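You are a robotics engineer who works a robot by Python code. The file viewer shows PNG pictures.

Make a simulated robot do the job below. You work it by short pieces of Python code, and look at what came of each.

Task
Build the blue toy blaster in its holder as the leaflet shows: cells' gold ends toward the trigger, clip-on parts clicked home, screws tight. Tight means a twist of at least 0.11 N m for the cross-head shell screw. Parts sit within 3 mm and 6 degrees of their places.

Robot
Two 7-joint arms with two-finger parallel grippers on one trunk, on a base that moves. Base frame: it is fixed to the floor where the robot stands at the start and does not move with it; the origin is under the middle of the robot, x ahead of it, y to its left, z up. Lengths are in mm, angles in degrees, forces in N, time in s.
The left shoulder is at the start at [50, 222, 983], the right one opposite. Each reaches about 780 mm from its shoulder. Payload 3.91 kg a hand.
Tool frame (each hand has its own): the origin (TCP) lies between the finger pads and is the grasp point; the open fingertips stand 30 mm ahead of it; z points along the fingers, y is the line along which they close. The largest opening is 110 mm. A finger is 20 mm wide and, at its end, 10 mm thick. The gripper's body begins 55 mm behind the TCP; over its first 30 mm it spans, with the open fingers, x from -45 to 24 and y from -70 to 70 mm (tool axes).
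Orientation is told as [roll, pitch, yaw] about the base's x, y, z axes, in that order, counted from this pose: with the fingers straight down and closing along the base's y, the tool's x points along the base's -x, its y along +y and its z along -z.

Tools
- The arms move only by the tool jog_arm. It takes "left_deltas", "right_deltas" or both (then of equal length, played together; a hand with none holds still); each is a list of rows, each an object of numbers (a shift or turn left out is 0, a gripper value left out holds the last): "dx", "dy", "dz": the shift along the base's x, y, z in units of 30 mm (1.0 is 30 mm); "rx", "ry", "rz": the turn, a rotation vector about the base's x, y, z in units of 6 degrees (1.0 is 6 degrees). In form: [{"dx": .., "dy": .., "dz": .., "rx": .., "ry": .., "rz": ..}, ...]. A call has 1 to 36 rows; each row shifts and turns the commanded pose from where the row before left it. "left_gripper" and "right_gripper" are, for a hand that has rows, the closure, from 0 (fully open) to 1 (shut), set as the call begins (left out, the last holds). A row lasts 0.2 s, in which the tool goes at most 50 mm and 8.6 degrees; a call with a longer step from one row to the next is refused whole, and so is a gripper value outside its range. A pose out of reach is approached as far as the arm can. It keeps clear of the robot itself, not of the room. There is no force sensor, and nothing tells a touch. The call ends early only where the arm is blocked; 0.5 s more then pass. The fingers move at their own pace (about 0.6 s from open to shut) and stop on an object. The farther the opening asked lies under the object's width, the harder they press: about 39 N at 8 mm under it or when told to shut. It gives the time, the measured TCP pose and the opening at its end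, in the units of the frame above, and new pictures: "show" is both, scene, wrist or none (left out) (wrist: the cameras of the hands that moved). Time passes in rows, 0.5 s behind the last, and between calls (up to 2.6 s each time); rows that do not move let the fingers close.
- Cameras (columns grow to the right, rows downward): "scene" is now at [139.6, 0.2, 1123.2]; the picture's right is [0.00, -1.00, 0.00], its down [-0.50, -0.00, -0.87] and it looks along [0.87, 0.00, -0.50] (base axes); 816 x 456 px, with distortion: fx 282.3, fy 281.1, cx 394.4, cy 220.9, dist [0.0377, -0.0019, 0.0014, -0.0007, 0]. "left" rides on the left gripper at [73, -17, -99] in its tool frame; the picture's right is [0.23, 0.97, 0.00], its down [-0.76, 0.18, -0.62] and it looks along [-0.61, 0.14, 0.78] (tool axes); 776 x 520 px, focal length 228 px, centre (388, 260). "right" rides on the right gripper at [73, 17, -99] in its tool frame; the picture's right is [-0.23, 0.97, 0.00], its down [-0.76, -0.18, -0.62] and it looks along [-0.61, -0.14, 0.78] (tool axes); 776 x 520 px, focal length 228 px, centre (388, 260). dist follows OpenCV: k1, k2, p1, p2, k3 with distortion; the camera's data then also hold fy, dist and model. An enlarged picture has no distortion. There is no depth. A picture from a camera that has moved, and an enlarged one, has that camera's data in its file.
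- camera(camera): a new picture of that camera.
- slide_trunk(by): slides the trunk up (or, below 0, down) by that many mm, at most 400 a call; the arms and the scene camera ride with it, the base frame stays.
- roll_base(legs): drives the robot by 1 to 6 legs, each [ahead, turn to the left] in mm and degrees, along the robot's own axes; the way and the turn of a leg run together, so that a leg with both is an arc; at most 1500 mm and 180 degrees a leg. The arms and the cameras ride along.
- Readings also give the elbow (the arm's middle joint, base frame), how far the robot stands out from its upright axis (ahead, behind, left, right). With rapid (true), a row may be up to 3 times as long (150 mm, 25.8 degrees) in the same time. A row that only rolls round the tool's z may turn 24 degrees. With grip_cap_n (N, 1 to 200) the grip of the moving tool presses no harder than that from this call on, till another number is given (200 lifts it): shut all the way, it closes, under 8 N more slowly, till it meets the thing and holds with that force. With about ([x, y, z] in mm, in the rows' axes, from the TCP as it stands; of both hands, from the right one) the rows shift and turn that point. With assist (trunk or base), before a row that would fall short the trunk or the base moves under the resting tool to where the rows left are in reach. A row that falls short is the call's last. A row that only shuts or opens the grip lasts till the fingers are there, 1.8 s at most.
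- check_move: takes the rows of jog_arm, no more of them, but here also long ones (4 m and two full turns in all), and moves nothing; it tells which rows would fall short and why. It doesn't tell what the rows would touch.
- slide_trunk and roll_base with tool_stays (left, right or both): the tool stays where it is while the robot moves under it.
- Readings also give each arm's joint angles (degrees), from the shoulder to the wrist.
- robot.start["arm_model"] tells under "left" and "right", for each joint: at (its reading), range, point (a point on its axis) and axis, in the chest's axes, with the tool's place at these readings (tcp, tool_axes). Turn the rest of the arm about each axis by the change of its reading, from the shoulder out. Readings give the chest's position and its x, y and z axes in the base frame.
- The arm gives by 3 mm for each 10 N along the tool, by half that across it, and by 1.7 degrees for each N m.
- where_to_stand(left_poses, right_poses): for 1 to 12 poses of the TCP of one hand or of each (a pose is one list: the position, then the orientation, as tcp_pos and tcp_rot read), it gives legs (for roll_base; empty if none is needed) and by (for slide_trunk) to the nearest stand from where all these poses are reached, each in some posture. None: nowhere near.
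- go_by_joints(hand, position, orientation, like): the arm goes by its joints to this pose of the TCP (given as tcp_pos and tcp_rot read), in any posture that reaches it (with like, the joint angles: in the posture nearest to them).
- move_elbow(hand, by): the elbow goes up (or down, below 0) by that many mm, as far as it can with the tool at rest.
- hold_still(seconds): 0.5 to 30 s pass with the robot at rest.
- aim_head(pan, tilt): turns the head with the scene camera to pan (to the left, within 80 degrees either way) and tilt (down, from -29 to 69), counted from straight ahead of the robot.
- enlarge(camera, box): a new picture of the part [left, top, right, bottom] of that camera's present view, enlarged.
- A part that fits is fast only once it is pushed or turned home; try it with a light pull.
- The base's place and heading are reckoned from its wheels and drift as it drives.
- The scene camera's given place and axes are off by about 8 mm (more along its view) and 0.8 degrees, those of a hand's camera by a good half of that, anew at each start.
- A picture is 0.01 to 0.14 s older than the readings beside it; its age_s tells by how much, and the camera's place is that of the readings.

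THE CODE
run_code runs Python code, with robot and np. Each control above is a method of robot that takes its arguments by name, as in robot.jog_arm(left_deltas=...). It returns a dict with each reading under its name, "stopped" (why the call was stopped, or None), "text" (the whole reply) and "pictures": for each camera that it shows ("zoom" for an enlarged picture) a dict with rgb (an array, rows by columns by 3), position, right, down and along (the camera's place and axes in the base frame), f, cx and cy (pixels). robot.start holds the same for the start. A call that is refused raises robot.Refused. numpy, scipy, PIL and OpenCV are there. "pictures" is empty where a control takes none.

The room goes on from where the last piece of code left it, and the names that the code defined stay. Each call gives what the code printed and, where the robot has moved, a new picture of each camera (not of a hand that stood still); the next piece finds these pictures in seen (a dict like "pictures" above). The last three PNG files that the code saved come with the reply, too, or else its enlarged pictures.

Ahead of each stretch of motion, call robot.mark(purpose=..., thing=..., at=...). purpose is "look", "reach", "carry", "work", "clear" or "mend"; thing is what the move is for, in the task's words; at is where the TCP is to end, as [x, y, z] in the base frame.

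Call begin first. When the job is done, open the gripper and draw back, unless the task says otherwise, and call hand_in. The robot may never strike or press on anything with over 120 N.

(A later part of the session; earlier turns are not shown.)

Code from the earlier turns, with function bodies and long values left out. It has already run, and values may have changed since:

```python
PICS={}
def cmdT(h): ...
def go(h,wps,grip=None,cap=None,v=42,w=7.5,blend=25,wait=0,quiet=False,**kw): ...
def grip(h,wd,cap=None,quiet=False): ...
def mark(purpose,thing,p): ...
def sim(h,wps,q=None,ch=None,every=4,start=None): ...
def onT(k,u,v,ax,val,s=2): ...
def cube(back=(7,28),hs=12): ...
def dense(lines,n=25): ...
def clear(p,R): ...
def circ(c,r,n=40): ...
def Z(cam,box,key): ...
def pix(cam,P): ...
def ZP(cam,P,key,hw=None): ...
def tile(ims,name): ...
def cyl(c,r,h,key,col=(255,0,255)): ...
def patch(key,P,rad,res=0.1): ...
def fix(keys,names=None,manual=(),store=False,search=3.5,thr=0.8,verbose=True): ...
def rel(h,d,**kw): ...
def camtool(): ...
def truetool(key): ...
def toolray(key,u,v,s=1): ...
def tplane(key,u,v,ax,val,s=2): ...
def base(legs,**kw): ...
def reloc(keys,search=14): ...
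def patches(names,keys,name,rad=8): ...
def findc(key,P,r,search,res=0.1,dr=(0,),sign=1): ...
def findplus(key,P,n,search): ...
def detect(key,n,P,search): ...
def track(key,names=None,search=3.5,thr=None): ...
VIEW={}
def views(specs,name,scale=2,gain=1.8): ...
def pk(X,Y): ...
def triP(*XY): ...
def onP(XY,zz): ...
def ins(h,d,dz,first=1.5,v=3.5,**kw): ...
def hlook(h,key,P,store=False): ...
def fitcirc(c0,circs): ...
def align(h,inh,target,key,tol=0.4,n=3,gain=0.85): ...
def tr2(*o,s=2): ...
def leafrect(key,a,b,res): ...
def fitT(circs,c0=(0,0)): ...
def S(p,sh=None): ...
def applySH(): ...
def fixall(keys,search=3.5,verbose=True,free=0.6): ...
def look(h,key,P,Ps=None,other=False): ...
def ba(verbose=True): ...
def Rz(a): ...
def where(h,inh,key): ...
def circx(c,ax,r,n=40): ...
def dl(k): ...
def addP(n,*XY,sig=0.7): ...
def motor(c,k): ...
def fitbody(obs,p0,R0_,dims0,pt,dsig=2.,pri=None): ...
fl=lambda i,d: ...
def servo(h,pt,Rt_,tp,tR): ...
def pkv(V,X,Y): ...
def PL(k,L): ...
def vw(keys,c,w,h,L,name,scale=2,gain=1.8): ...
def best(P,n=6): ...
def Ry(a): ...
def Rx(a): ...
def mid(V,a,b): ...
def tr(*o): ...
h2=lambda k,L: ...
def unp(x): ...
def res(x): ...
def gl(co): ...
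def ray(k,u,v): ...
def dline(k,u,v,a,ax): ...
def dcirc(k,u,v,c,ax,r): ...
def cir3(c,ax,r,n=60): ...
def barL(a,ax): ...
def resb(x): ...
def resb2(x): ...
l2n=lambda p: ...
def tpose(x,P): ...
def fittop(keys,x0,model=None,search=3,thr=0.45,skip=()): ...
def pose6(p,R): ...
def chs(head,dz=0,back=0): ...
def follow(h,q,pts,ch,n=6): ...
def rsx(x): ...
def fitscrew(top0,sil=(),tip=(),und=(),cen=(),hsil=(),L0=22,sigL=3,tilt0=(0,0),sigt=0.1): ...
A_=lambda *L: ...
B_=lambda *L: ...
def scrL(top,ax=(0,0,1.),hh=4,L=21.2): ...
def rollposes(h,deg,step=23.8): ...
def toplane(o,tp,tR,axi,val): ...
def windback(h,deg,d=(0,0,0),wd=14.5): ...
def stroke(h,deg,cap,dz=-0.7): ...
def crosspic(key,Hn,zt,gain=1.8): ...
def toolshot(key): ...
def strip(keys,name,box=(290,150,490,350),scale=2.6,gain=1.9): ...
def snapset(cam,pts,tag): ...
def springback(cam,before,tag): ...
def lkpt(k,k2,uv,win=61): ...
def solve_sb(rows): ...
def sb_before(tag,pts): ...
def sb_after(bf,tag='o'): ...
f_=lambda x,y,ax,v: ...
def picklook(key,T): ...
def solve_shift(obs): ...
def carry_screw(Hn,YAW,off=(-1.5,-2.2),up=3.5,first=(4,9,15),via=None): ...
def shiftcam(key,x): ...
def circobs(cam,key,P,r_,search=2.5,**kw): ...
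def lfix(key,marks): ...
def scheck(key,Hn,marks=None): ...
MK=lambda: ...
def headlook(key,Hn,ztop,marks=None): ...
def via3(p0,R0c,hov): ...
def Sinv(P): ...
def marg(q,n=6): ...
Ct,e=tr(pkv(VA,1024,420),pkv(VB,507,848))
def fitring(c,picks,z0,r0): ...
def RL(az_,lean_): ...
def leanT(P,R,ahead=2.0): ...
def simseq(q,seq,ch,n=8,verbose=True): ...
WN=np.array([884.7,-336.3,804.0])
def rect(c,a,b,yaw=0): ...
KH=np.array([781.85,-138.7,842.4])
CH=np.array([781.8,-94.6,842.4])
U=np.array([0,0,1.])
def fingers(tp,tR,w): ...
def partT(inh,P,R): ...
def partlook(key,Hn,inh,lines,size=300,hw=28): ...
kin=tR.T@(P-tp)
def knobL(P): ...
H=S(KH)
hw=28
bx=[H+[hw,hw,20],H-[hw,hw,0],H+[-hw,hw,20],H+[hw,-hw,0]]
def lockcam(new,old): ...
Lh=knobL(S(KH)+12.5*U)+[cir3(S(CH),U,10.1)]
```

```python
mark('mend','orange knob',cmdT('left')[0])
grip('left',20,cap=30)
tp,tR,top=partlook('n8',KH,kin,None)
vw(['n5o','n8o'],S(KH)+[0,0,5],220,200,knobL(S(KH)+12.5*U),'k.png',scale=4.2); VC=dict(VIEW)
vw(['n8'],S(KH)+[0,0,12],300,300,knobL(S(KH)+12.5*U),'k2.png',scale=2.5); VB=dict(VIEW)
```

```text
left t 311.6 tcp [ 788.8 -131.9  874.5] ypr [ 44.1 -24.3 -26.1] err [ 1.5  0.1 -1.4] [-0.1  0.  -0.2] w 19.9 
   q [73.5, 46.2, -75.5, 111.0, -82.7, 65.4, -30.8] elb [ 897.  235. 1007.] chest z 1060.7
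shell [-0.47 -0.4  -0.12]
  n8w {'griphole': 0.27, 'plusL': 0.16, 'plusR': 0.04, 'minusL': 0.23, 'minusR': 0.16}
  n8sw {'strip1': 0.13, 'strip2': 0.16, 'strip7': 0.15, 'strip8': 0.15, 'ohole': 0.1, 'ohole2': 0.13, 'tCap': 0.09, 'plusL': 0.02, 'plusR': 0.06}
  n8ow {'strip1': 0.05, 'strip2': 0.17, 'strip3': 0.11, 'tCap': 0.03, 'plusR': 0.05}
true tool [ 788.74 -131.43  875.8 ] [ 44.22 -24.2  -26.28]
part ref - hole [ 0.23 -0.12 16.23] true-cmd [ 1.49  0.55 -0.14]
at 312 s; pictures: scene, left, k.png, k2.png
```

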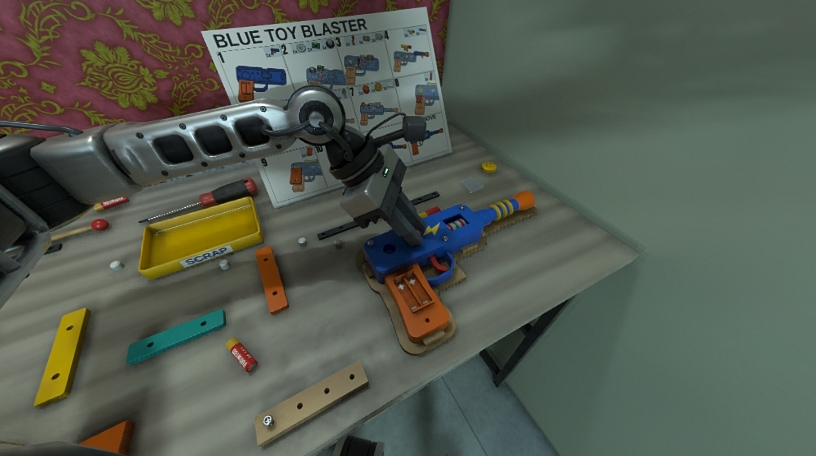

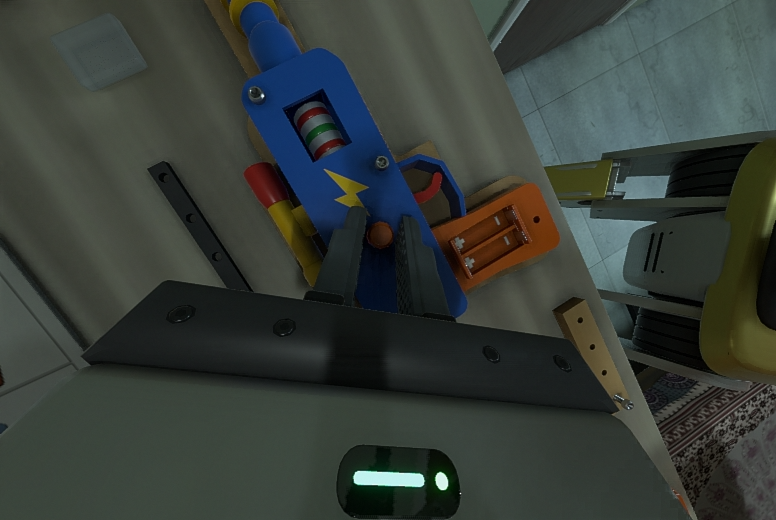

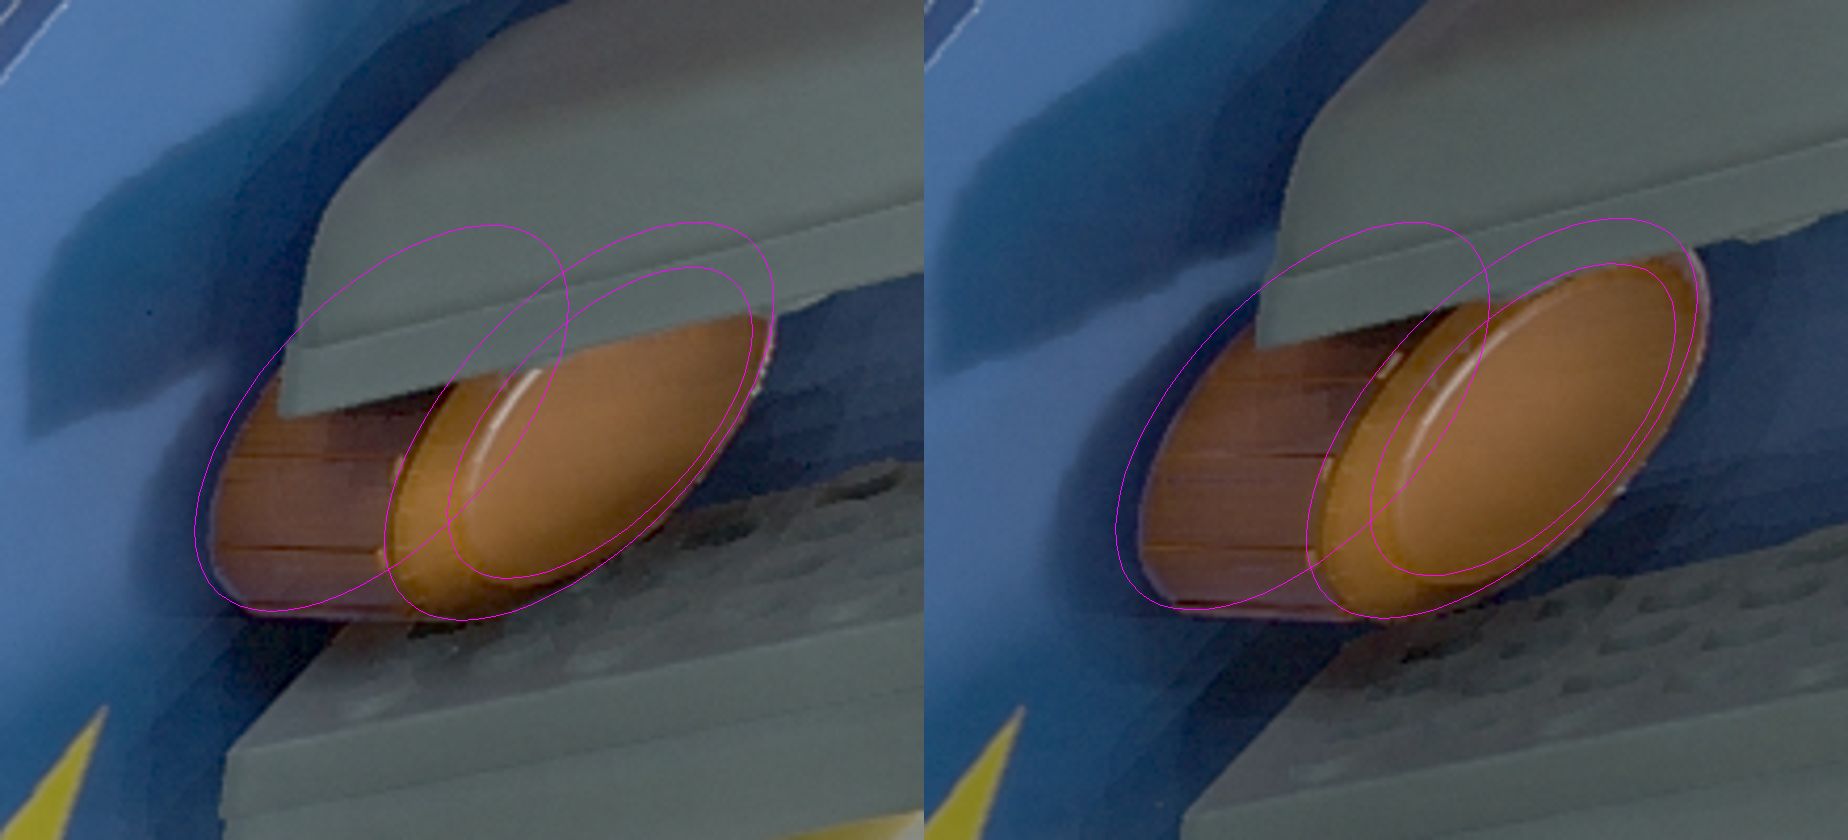

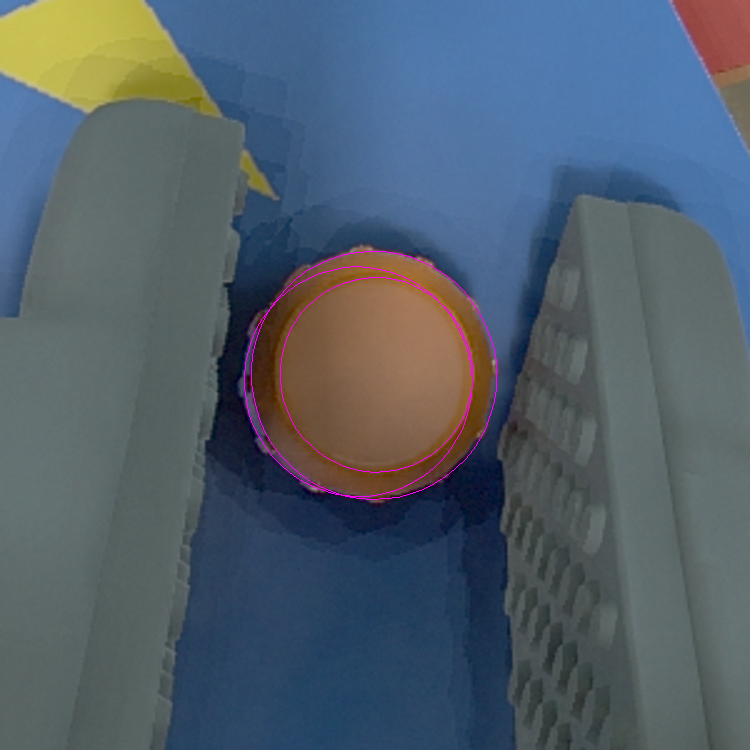

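```python
p0,R0c=cmdT('left')
go('left',[(p0+[0,0,0.9],R0c)],grip=0,cap=35,wait=4,quiet=True)
mark('work','orange knob',p0+[0,0,-6.5])
rel('left',[0.3,0.3,-7.4],v=2.5,wait=1)
tp,tR,top=partlook('n9',KH,kin,None)
vw(['n8o','n9o'],S(KH)+[0,0,5],220,200,knobL(S(KH)+12.5*U),'k.png',scale=4.2); VC=dict(VIEW)
```

```text
left t 314.1 tcp [ 788.3 -132.3  873.6] ypr [ 44.1 -24.3 -26.4] err [ 0.7 -0.7  4.2] [-0.4  0.  -0.1] w 14.7 
   q [73.1, 46.4, -75.5, 110.9, -82.6, 65.1, -31.3] elb [898. 238. 999.] chest z 1060.1
shell [ 0.19 -0.16 -0.42]
  n9w {'griphole': 0.36, 'plusL': 0.08, 'plusR': 0.06, 'minusL': 0.25, 'minusR': 0.14}
  n9sw {'strip1': 0.03, 'strip2': 0.12, 'strip7': 0.05, 'strip8': 0.05, 'ohole': 0.16, 'ohole2': 0.11, 'tCap': 0.07, 'plusL': 0.06, 'plusR': 0.05}
  n9ow {'strip1': 0.06, 'strip2': 0.07, 'strip3': 0.19, 'plusR': 0.05}
true tool [ 788.95 -130.83  874.13] [ 44.04 -24.38 -26.38]
part ref - hole [-0.32  0.26 14.6 ] true-cmd [1.4  0.85 4.69]
at 314 s; pictures: scene, left, k.png
```

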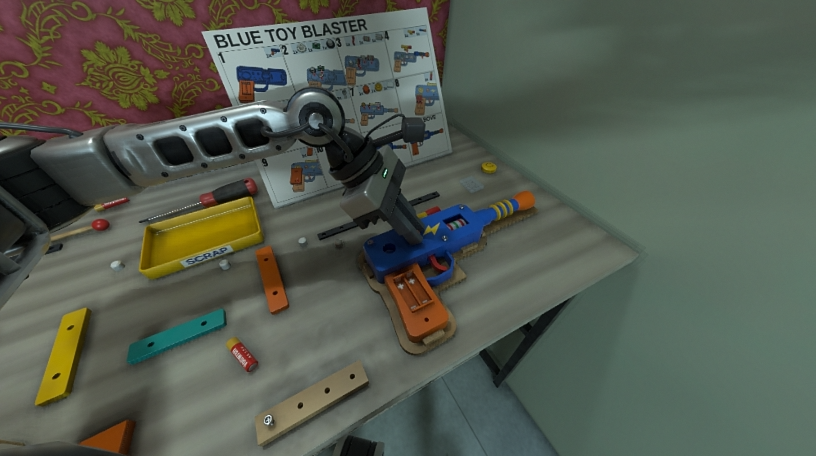

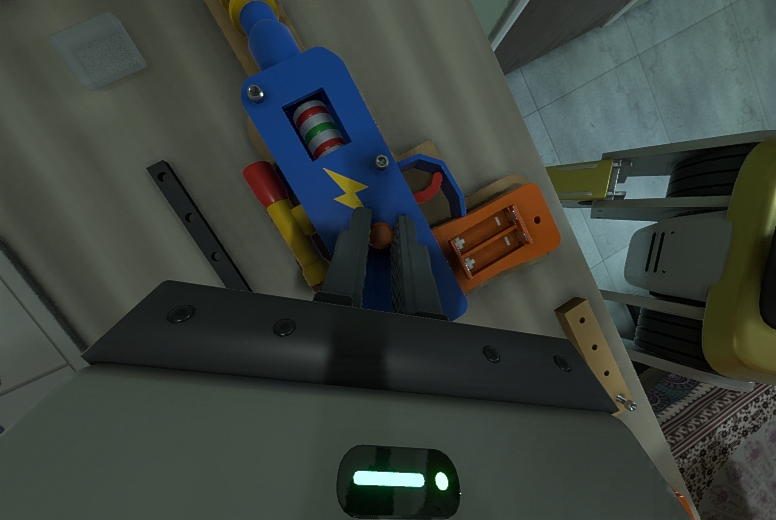

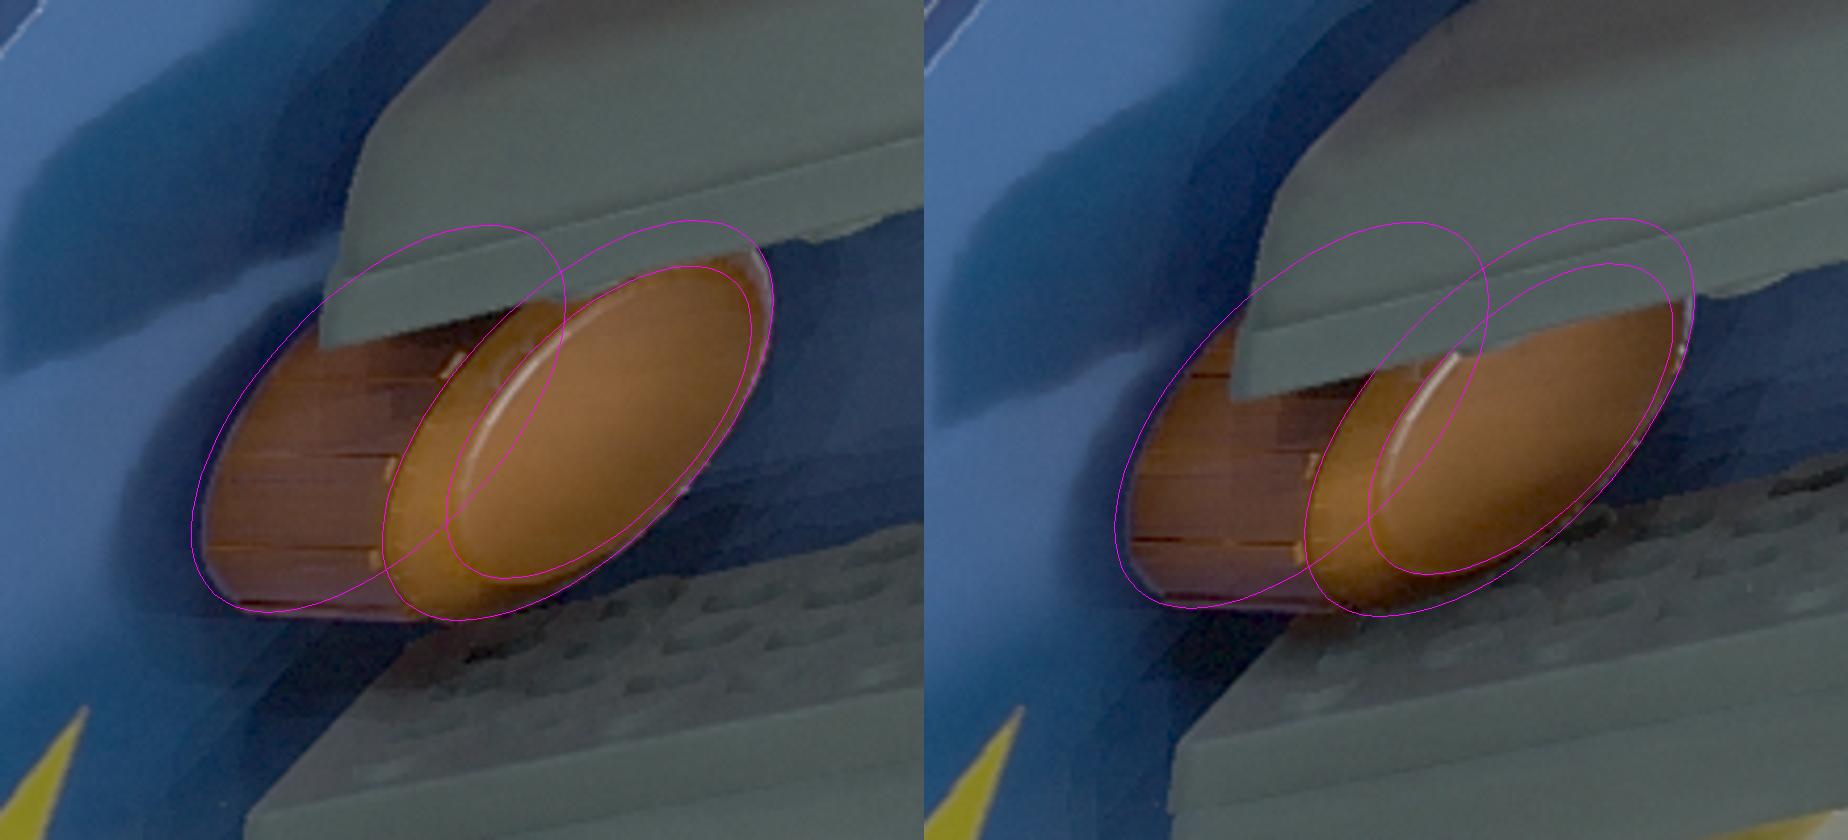

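```python
rel('left',[0,0,7.4],v=4,wait=1)
ZP('right',bx,'n10o'); ZP('scene',bx,'n10s')
lockcam('n10o','n9o'); lockcam('n10s','n9s')
Lh=knobL(S(KH)+12.5*U)+[cir3(S(CH),U,10.1)]
vw(['n9o','n10o'],S(KH)+[0,0,5],440,400,Lh,'k.png',scale=2.1)
vw(['n9s','n10s'],S(KH)+[0,0,5],440,400,Lh,'k2.png',scale=2.1)
```

```text
left t 316.0 tcp [ 789.  -131.3  876.6] ypr [ 44.3 -24.2 -26. ] err [ 1.4  0.3 -0.2] [ 0.1 -0.1 -0. ] w 14.7 
   q [73.6, 46.2, -75.4, 110.9, -82.6, 65.7, -30.7] elb [ 900.  236. 1005.] chest z 1059.7
at 316 s; pictures: scene, k.png, k2.png
```

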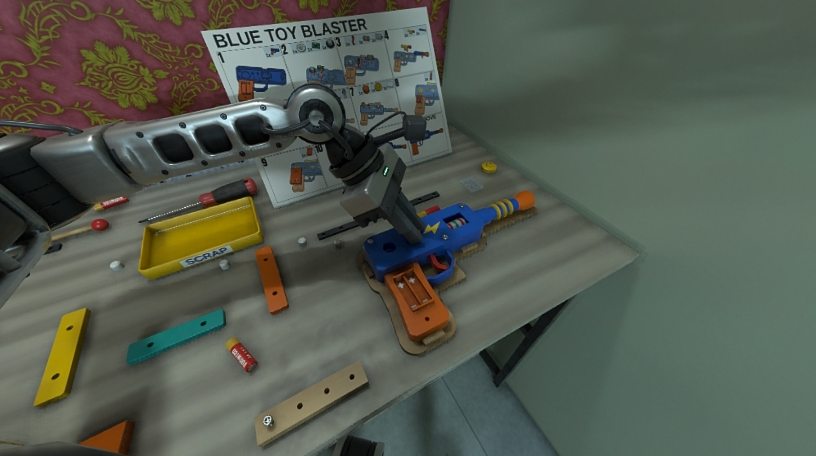

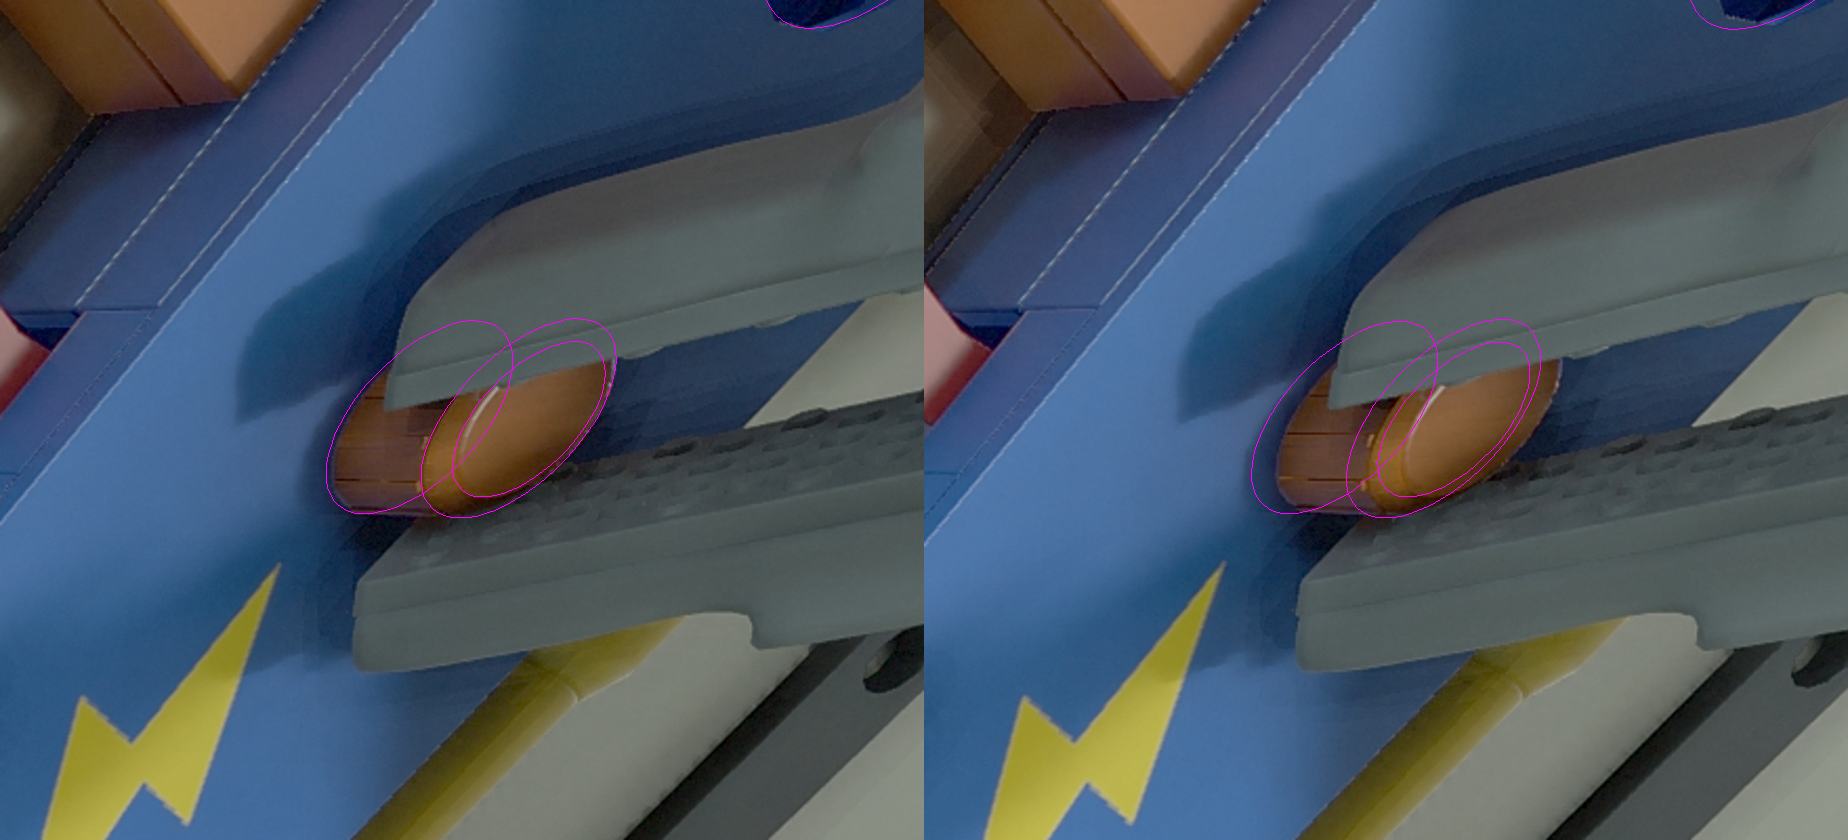

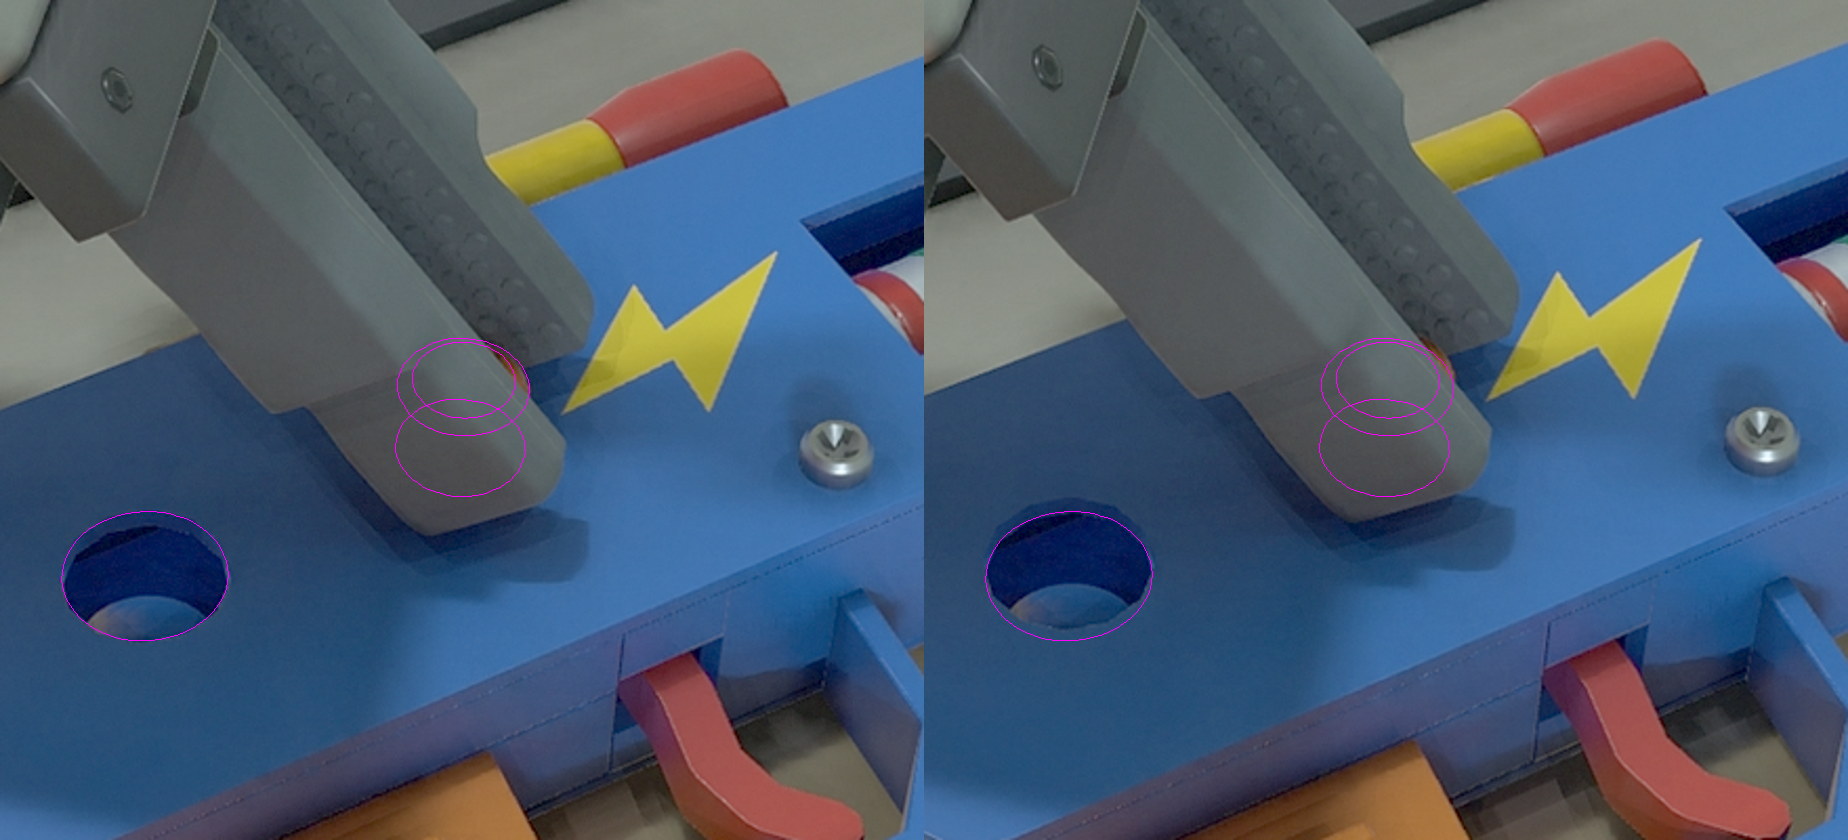

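```python
mark('clear','orange knob',cmdT('left')[0]+[0,0,-3])
rel('left',[0,0,-3.0],v=3,quiet=True)
grip('left',24,quiet=False)
Cc=np.array([Ct[0],Ct[1],0])
for cam,k in(('scene','p0s'),('right','p0o')):
    ZP(cam,[Ct+[25,25,5],Ct-[25,25,15],Ct+[-25,25,5],Ct+[25,-25,-15]],k)
    ZP(cam,[WN+[30,30,5],WN-[30,30,5],WN+[-30,30,5],WN+[30,-30,-5]],k+'W')
tp,tR,top=partlook('p1',KH,kin,None)
L=[cir3(Cc+814.1*U,U,7.1),cir3(Cc+811*U,U,16.1),cir3(Cc+803.3*U,U,16.1)]
vw(['p0s','p0o'],Cc+808*U,200,170,L,'k.png',scale=4.6); VA=dict(VIEW)
L=[rect([884.7,-336.3,807.8],41.3,33),rect([884.7,-336.3,803.3],41.3,33)]
vw(['p0sW','p0oW'],WN,270,200,L,'k2.png',scale=3.5); VB=dict(VIEW)
```

```text
left t 317.7 tcp [ 788.7 -131.   872.8] ypr [ 44.2 -24.3 -26.1] err [ 1.1  0.7 -1. ] [-0.1  0.1 -0. ] w 24.5 
   q [73.0, 46.2, -75.5, 110.7, -82.8, 65.3, -31.2] elb [ 897.  238. 1000.] chest z 1059.7
shell [ 0.62 -0.36 -0.04]
  p1w {'griphole': 0.23, 'minusL': 0.16, 'minusR': 0.09}
  p1sw {'strip1': 0.07, 'strip2': 0.17, 'strip7': 0.07, 'strip8': 0.15, 'ohole': 0.08, 'ohole2': 0.06, 'tCap': 0.02, 'plusL': 0.04, 'plusR': 0.07}
  p1ow {'strip1': 0.08, 'strip2': 0.08, 'strip3': 0.14, 'tCap': 0.19, 'plusR': 0.07}
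true tool [ 789.99 -131.62  873.58] [ 44.15 -24.39 -26.14]
part ref - hole [ 0.35 -0.33 14.02] true-cmd [ 2.45  0.05 -0.26]
at 318 s; pictures: scene, left, k.png, k2.png
```

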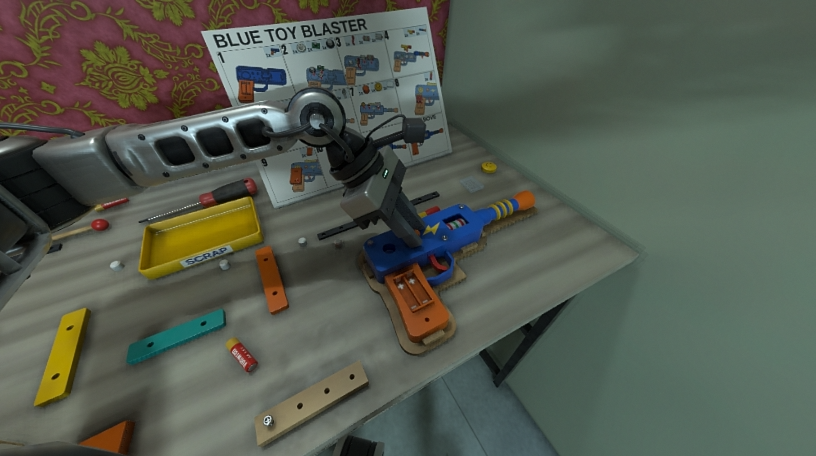

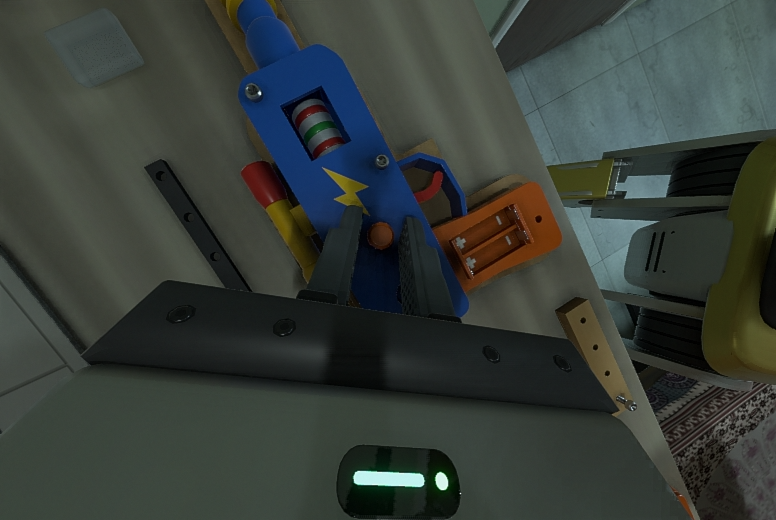

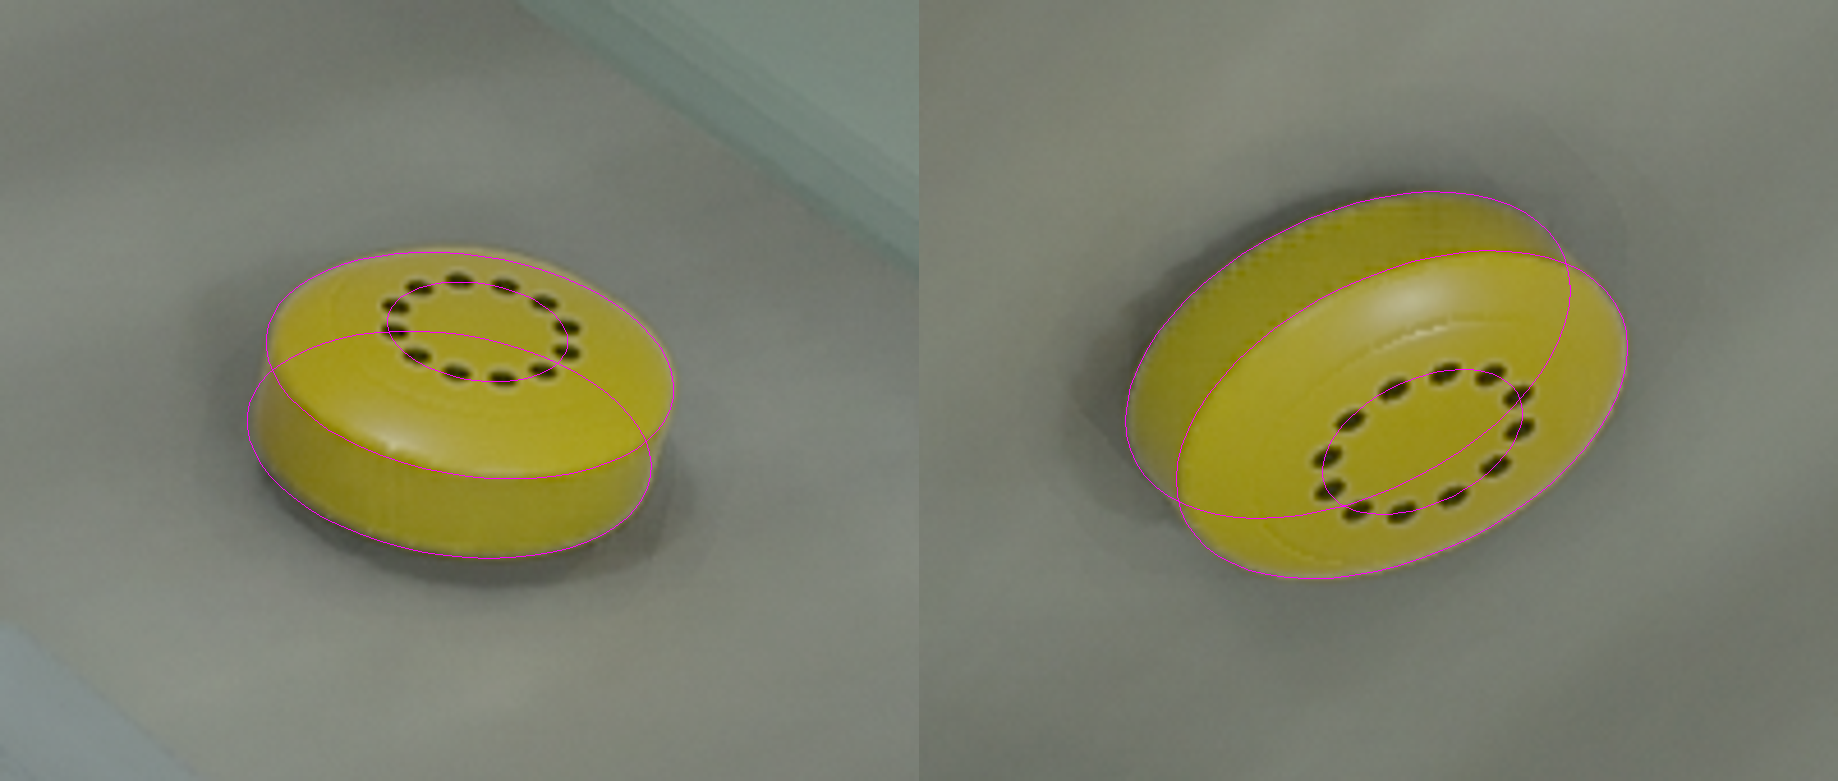

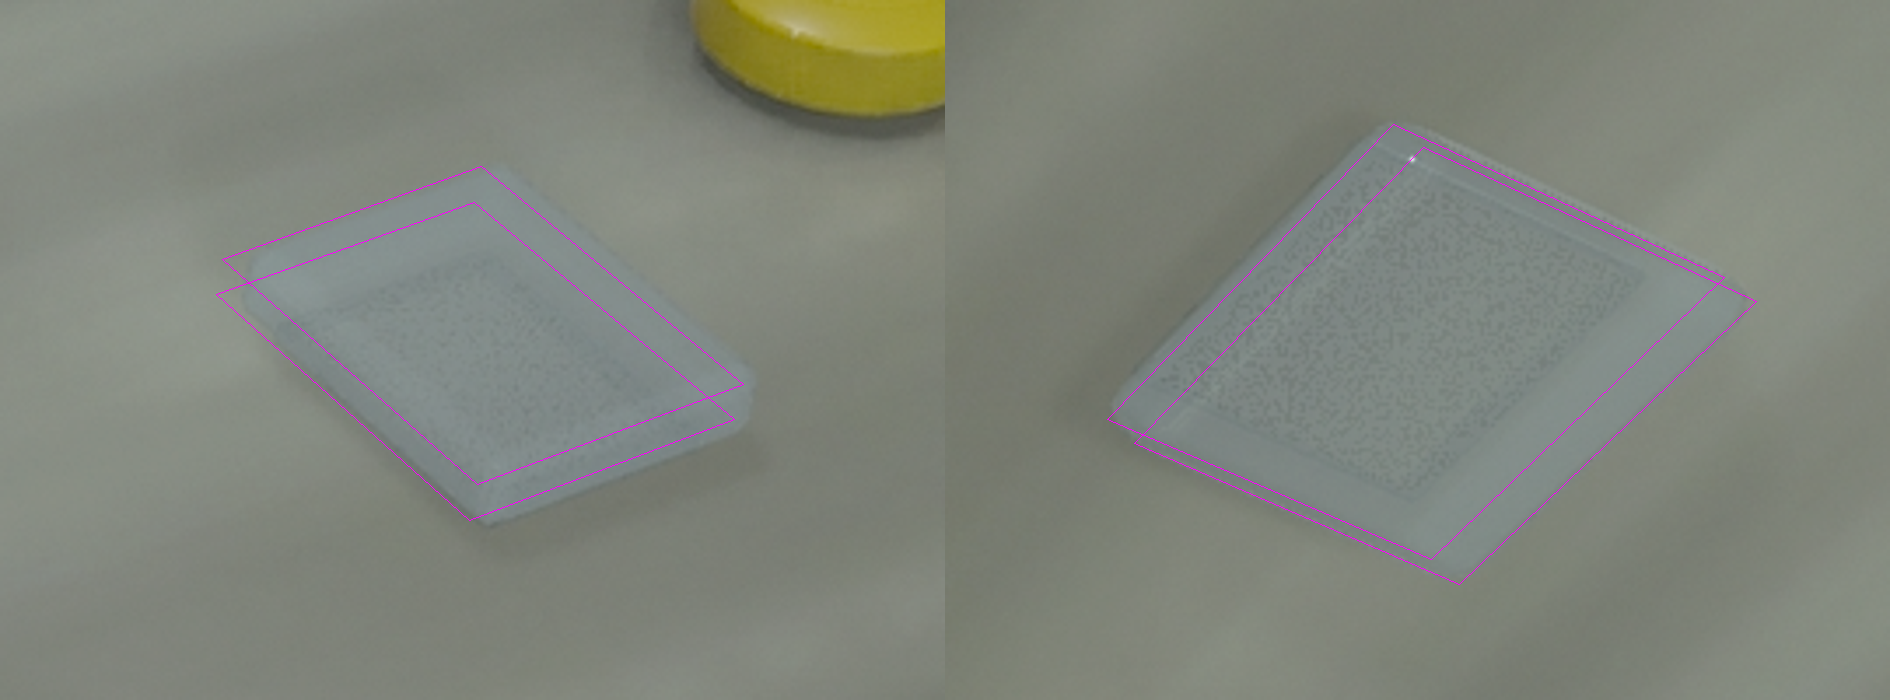

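```python
Rcp=RL(-64,35); CP=np.array([Ct[0],Ct[1],803.3+1.6]); c0_=leanT(CP,Rcp,ahead=1.5); print(c0_)
p0,R0c=cmdT('left'); off=np.array([2.2,-0.2,-1.0])
wps=[(p0+[3,4,22],R0c),(p0+[20,-40,36],RL(-118,35)),(c0_+[-15,35,55],RL(-70,35)),(c0_+13*U-off,Rcp)]
sim('left',wps,every=3)
mark('reach','yellow cap',c0_)
go('left',wps,grip=43,wait=1,blend=15)
tp,tR=look('left','p2',[Ct+[32,32,10],Ct-[32,32,14],Ct+[-32,32,10],Ct+[32,-32,-14]],other=True)
def capL(top): return [cir3(top,U,7.1),cir3(top-3.1*U,U,16.1),cir3(top-10.8*U,U,16.1)]
L=capL(Ct)+fingers(tp,tR,43)
vw(['p2'],Ct,700,450,L,'k2.png',scale=2); VB=dict(VIEW)
vw(['p2s','p2o'],Ct+5*U,300,260,L,'k.png',scale=3); VA=dict(VIEW)
```

```text
[ 906.91 -397.12  835.21]
0 [ 792. -134.  892.] [ 75.  46. -74. 111. -81.  67. -30.] e0.0 elb [ 902.  234. 1009.]
3 [ 826. -214.  906.] [ 80.  35. -77.  99. -94.  64.  -5.] e0.0 elb [ 901.  173. 1021.]
6 [ 865. -302.  896.] [  83.   19.  -81.   79. -107.   61.   15.] e0.0 elb [ 879.   94. 1028.]
9 [ 901. -386.  861.] [  83.   -4.  -83.   42. -113.   56.   23.] e0.0 elb [ 810.   -2. 1024.]
10 [ 905. -397.  849.] [  82.   -9.  -83.   32. -113.   54.   20.] e0.0 elb [ 789.  -19. 1021.]
left t 320.4 tcp [ 904.  -396.4  849.1] ypr [120.1  16.6 -30.8] err [-0.7  0.6 -0.1] [ 0.4  0.1 -0.5] w 43.7 
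   q [82.2, -9.4, -83.1, 31.0, -111.7, 54.3, 18.8] elb [ 785.  -19. 1019.] chest z 1058.0
shell [ 0.62 -0.33 -0.01]
  p2w {}
  p2sw {'strip1': 0.09, 'strip2': 0.09, 'strip3': 0.19, 'strip7': 0.11, 'strip8': 0.1, 'ohole': 0.03, 'ohole2': 0.03, 'tCap': 0.02, 'plusL': 0.04, 'plusR': 0.06}
  p2ow {'strip1': 0.07, 'strip2': 0.15, 'strip3': 0.19, 'strip7': 0.13, 'tCap': 0.14, 'plusR': 0.12}
true tool [ 905.82 -396.53  848.39] [120.22  16.79 -30.81]
at 320 s; pictures: scene, left, k2.png, k.png
```

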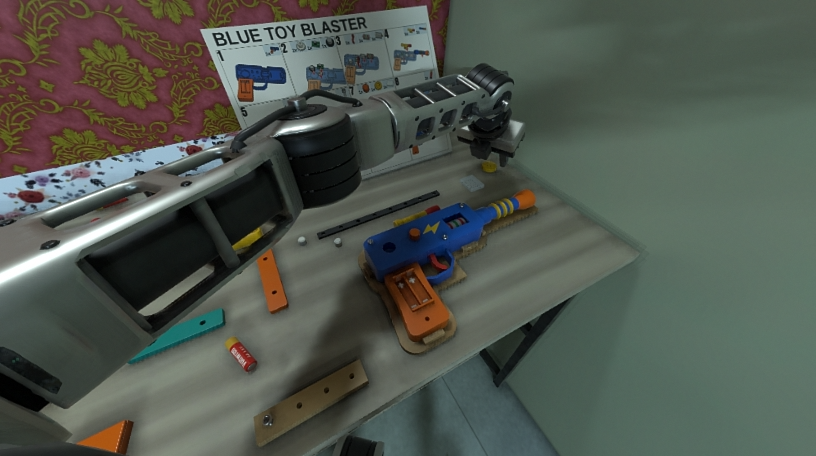

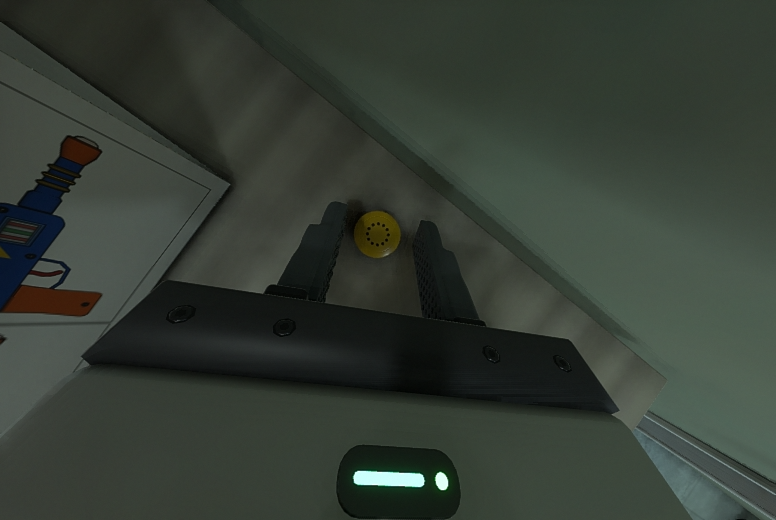

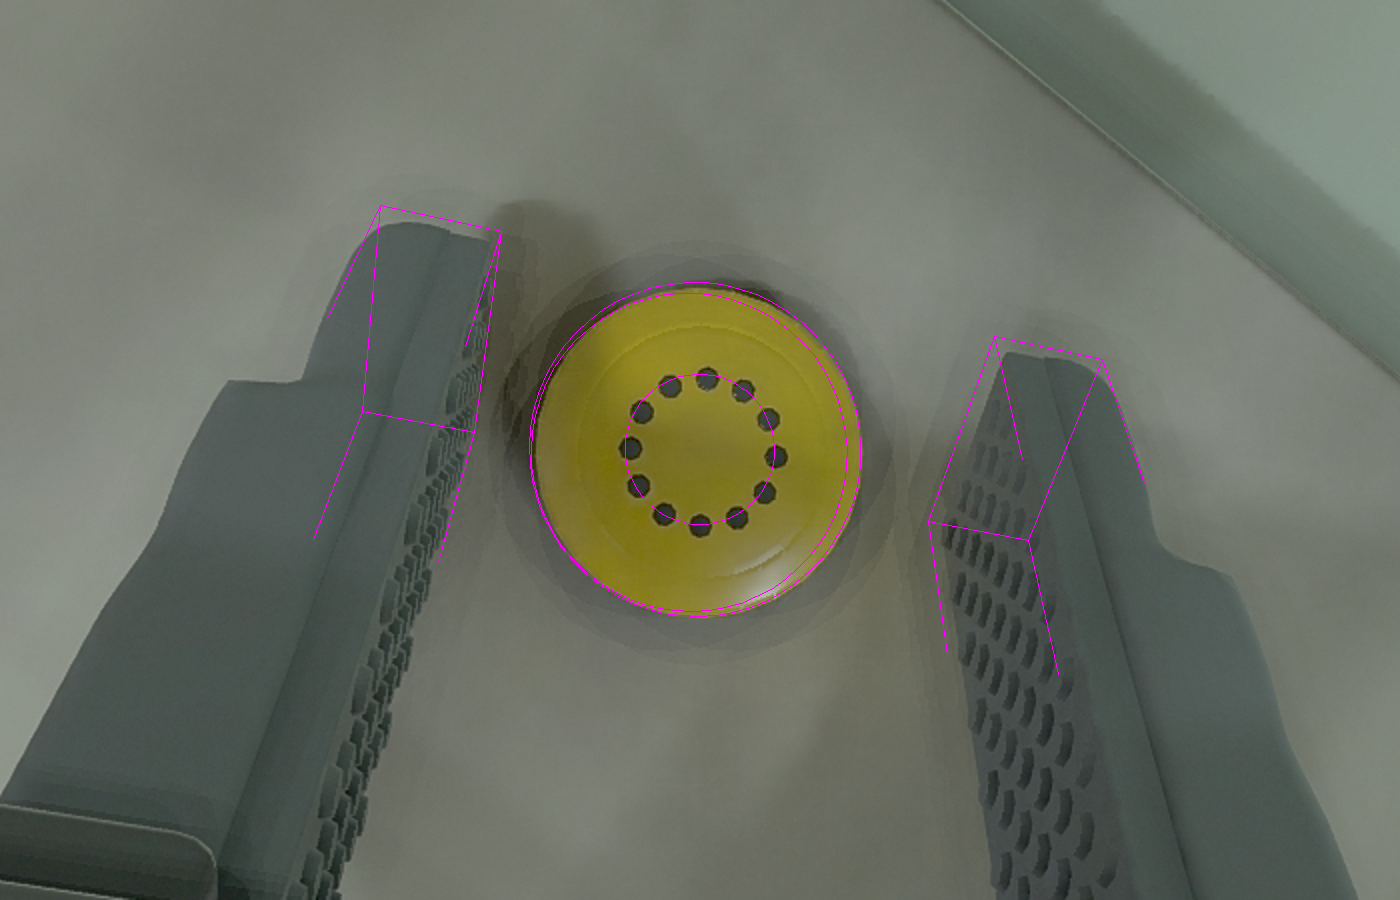

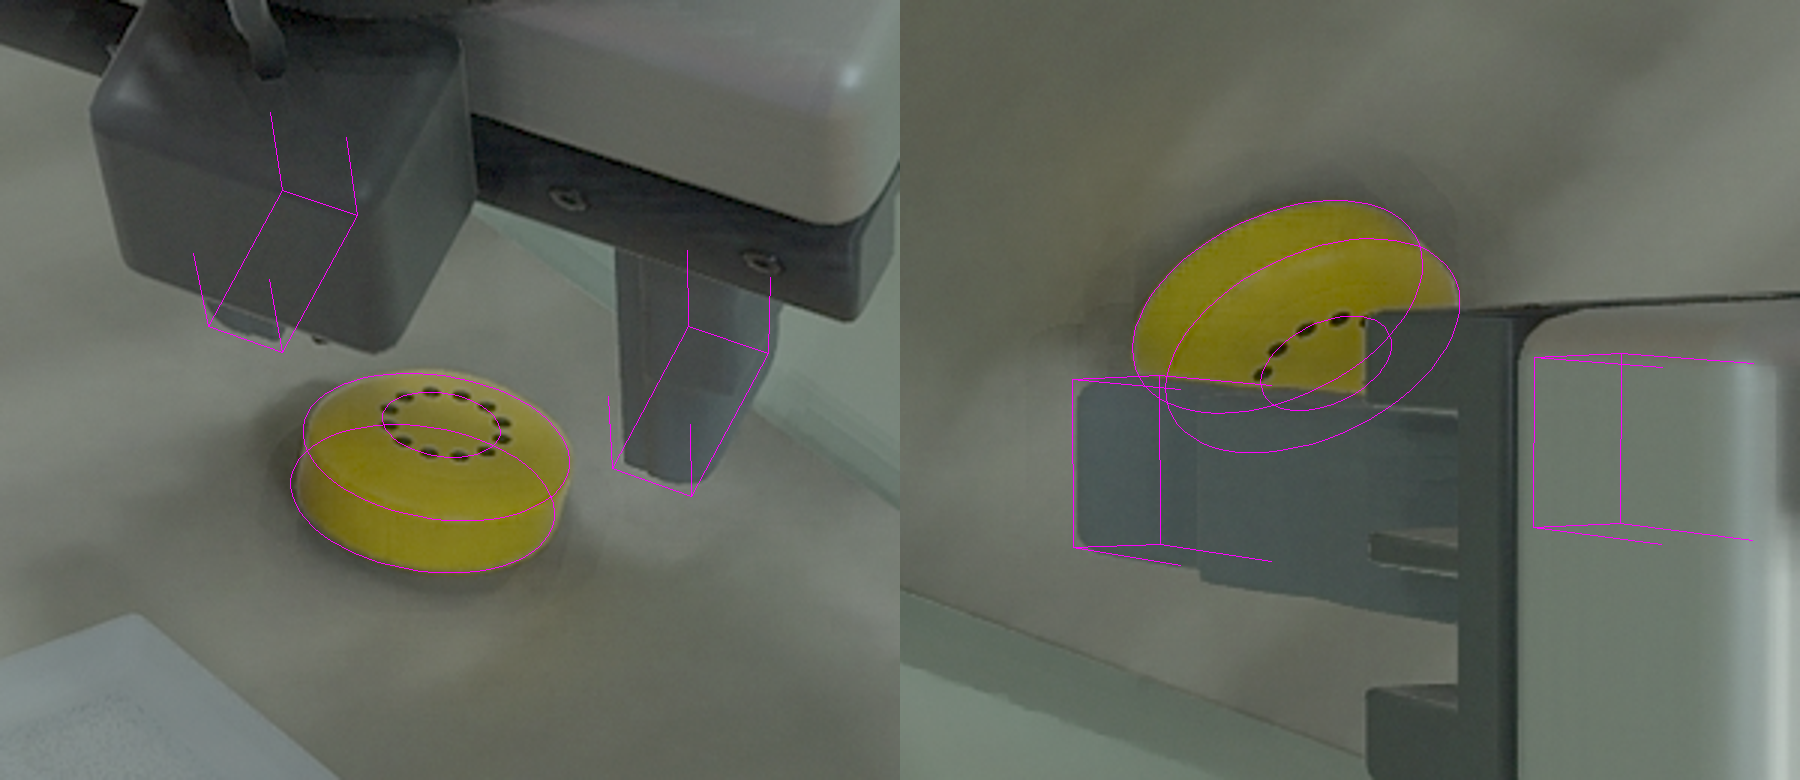

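```python
o2=pkv(VB,703.5,452); d=Ct-onT(*o2,2,Ct[2],1); tp=tp+d; print(d)
CP[2]=805.3
pg=servo('left',leanT(CP,Rcp,ahead=1.0),Rcp,tp,tR); pg=(pg[0],Rcp); print(pg[0]-cmdT('left')[0])
go('left',[(pg[0]+7*U,Rcp),pg],v=10,blend=3,wait=1,quiet=True)
grip('left',0,cap=35)
tp,tR=look('left','p3',[Ct+[32,32,10],Ct-[32,32,14],Ct+[-32,32,10],Ct+[32,-32,-14]],other=True)
L=capL(Ct)+fingers(tp,tR,32)
vw(['p3'],Ct,700,450,L,'k2.png',scale=2); VB=dict(VIEW)
vw(['p3s','p3o'],Ct+5*U,300,260,L,'k.png',scale=3); VA=dict(VIEW)
```

```text
[0.32 0.02 0.  ]
[  0.99  -1.05 -12.78]
left t 322.0 tcp [ 907.7 -397.8  835.4] ypr [120.7  17.1 -30.8] err [ 2.   0.2 -1. ] [ 0.3 -0.1 -0. ] w 30.6 
   q [81.1, -10.7, -83.3, 28.1, -111.7, 52.7, 17.8] elb [ 780.  -23. 1012.] chest z 1058.0
shell [ 0.63 -0.42 -0.06]
  p3w {}
  p3sw {'strip1': 0.06, 'strip2': 0.06, 'strip3': 0.11, 'strip7': 0.08, 'strip8': 0.05, 'ohole': 0.02, 'tCap': 0.1, 'plusL': 0.04, 'plusR': 0.08}
  p3ow {'strip1': 0.11, 'strip2': 0.11, 'strip3': 0.15, 'strip7': 0.14, 'tCap': 0.11, 'plusR': 0.13}
true tool [ 906.91 -396.98  835.67] [120.73  17.13 -30.69]
at 322 s; pictures: scene, left, k2.png, k.png
```

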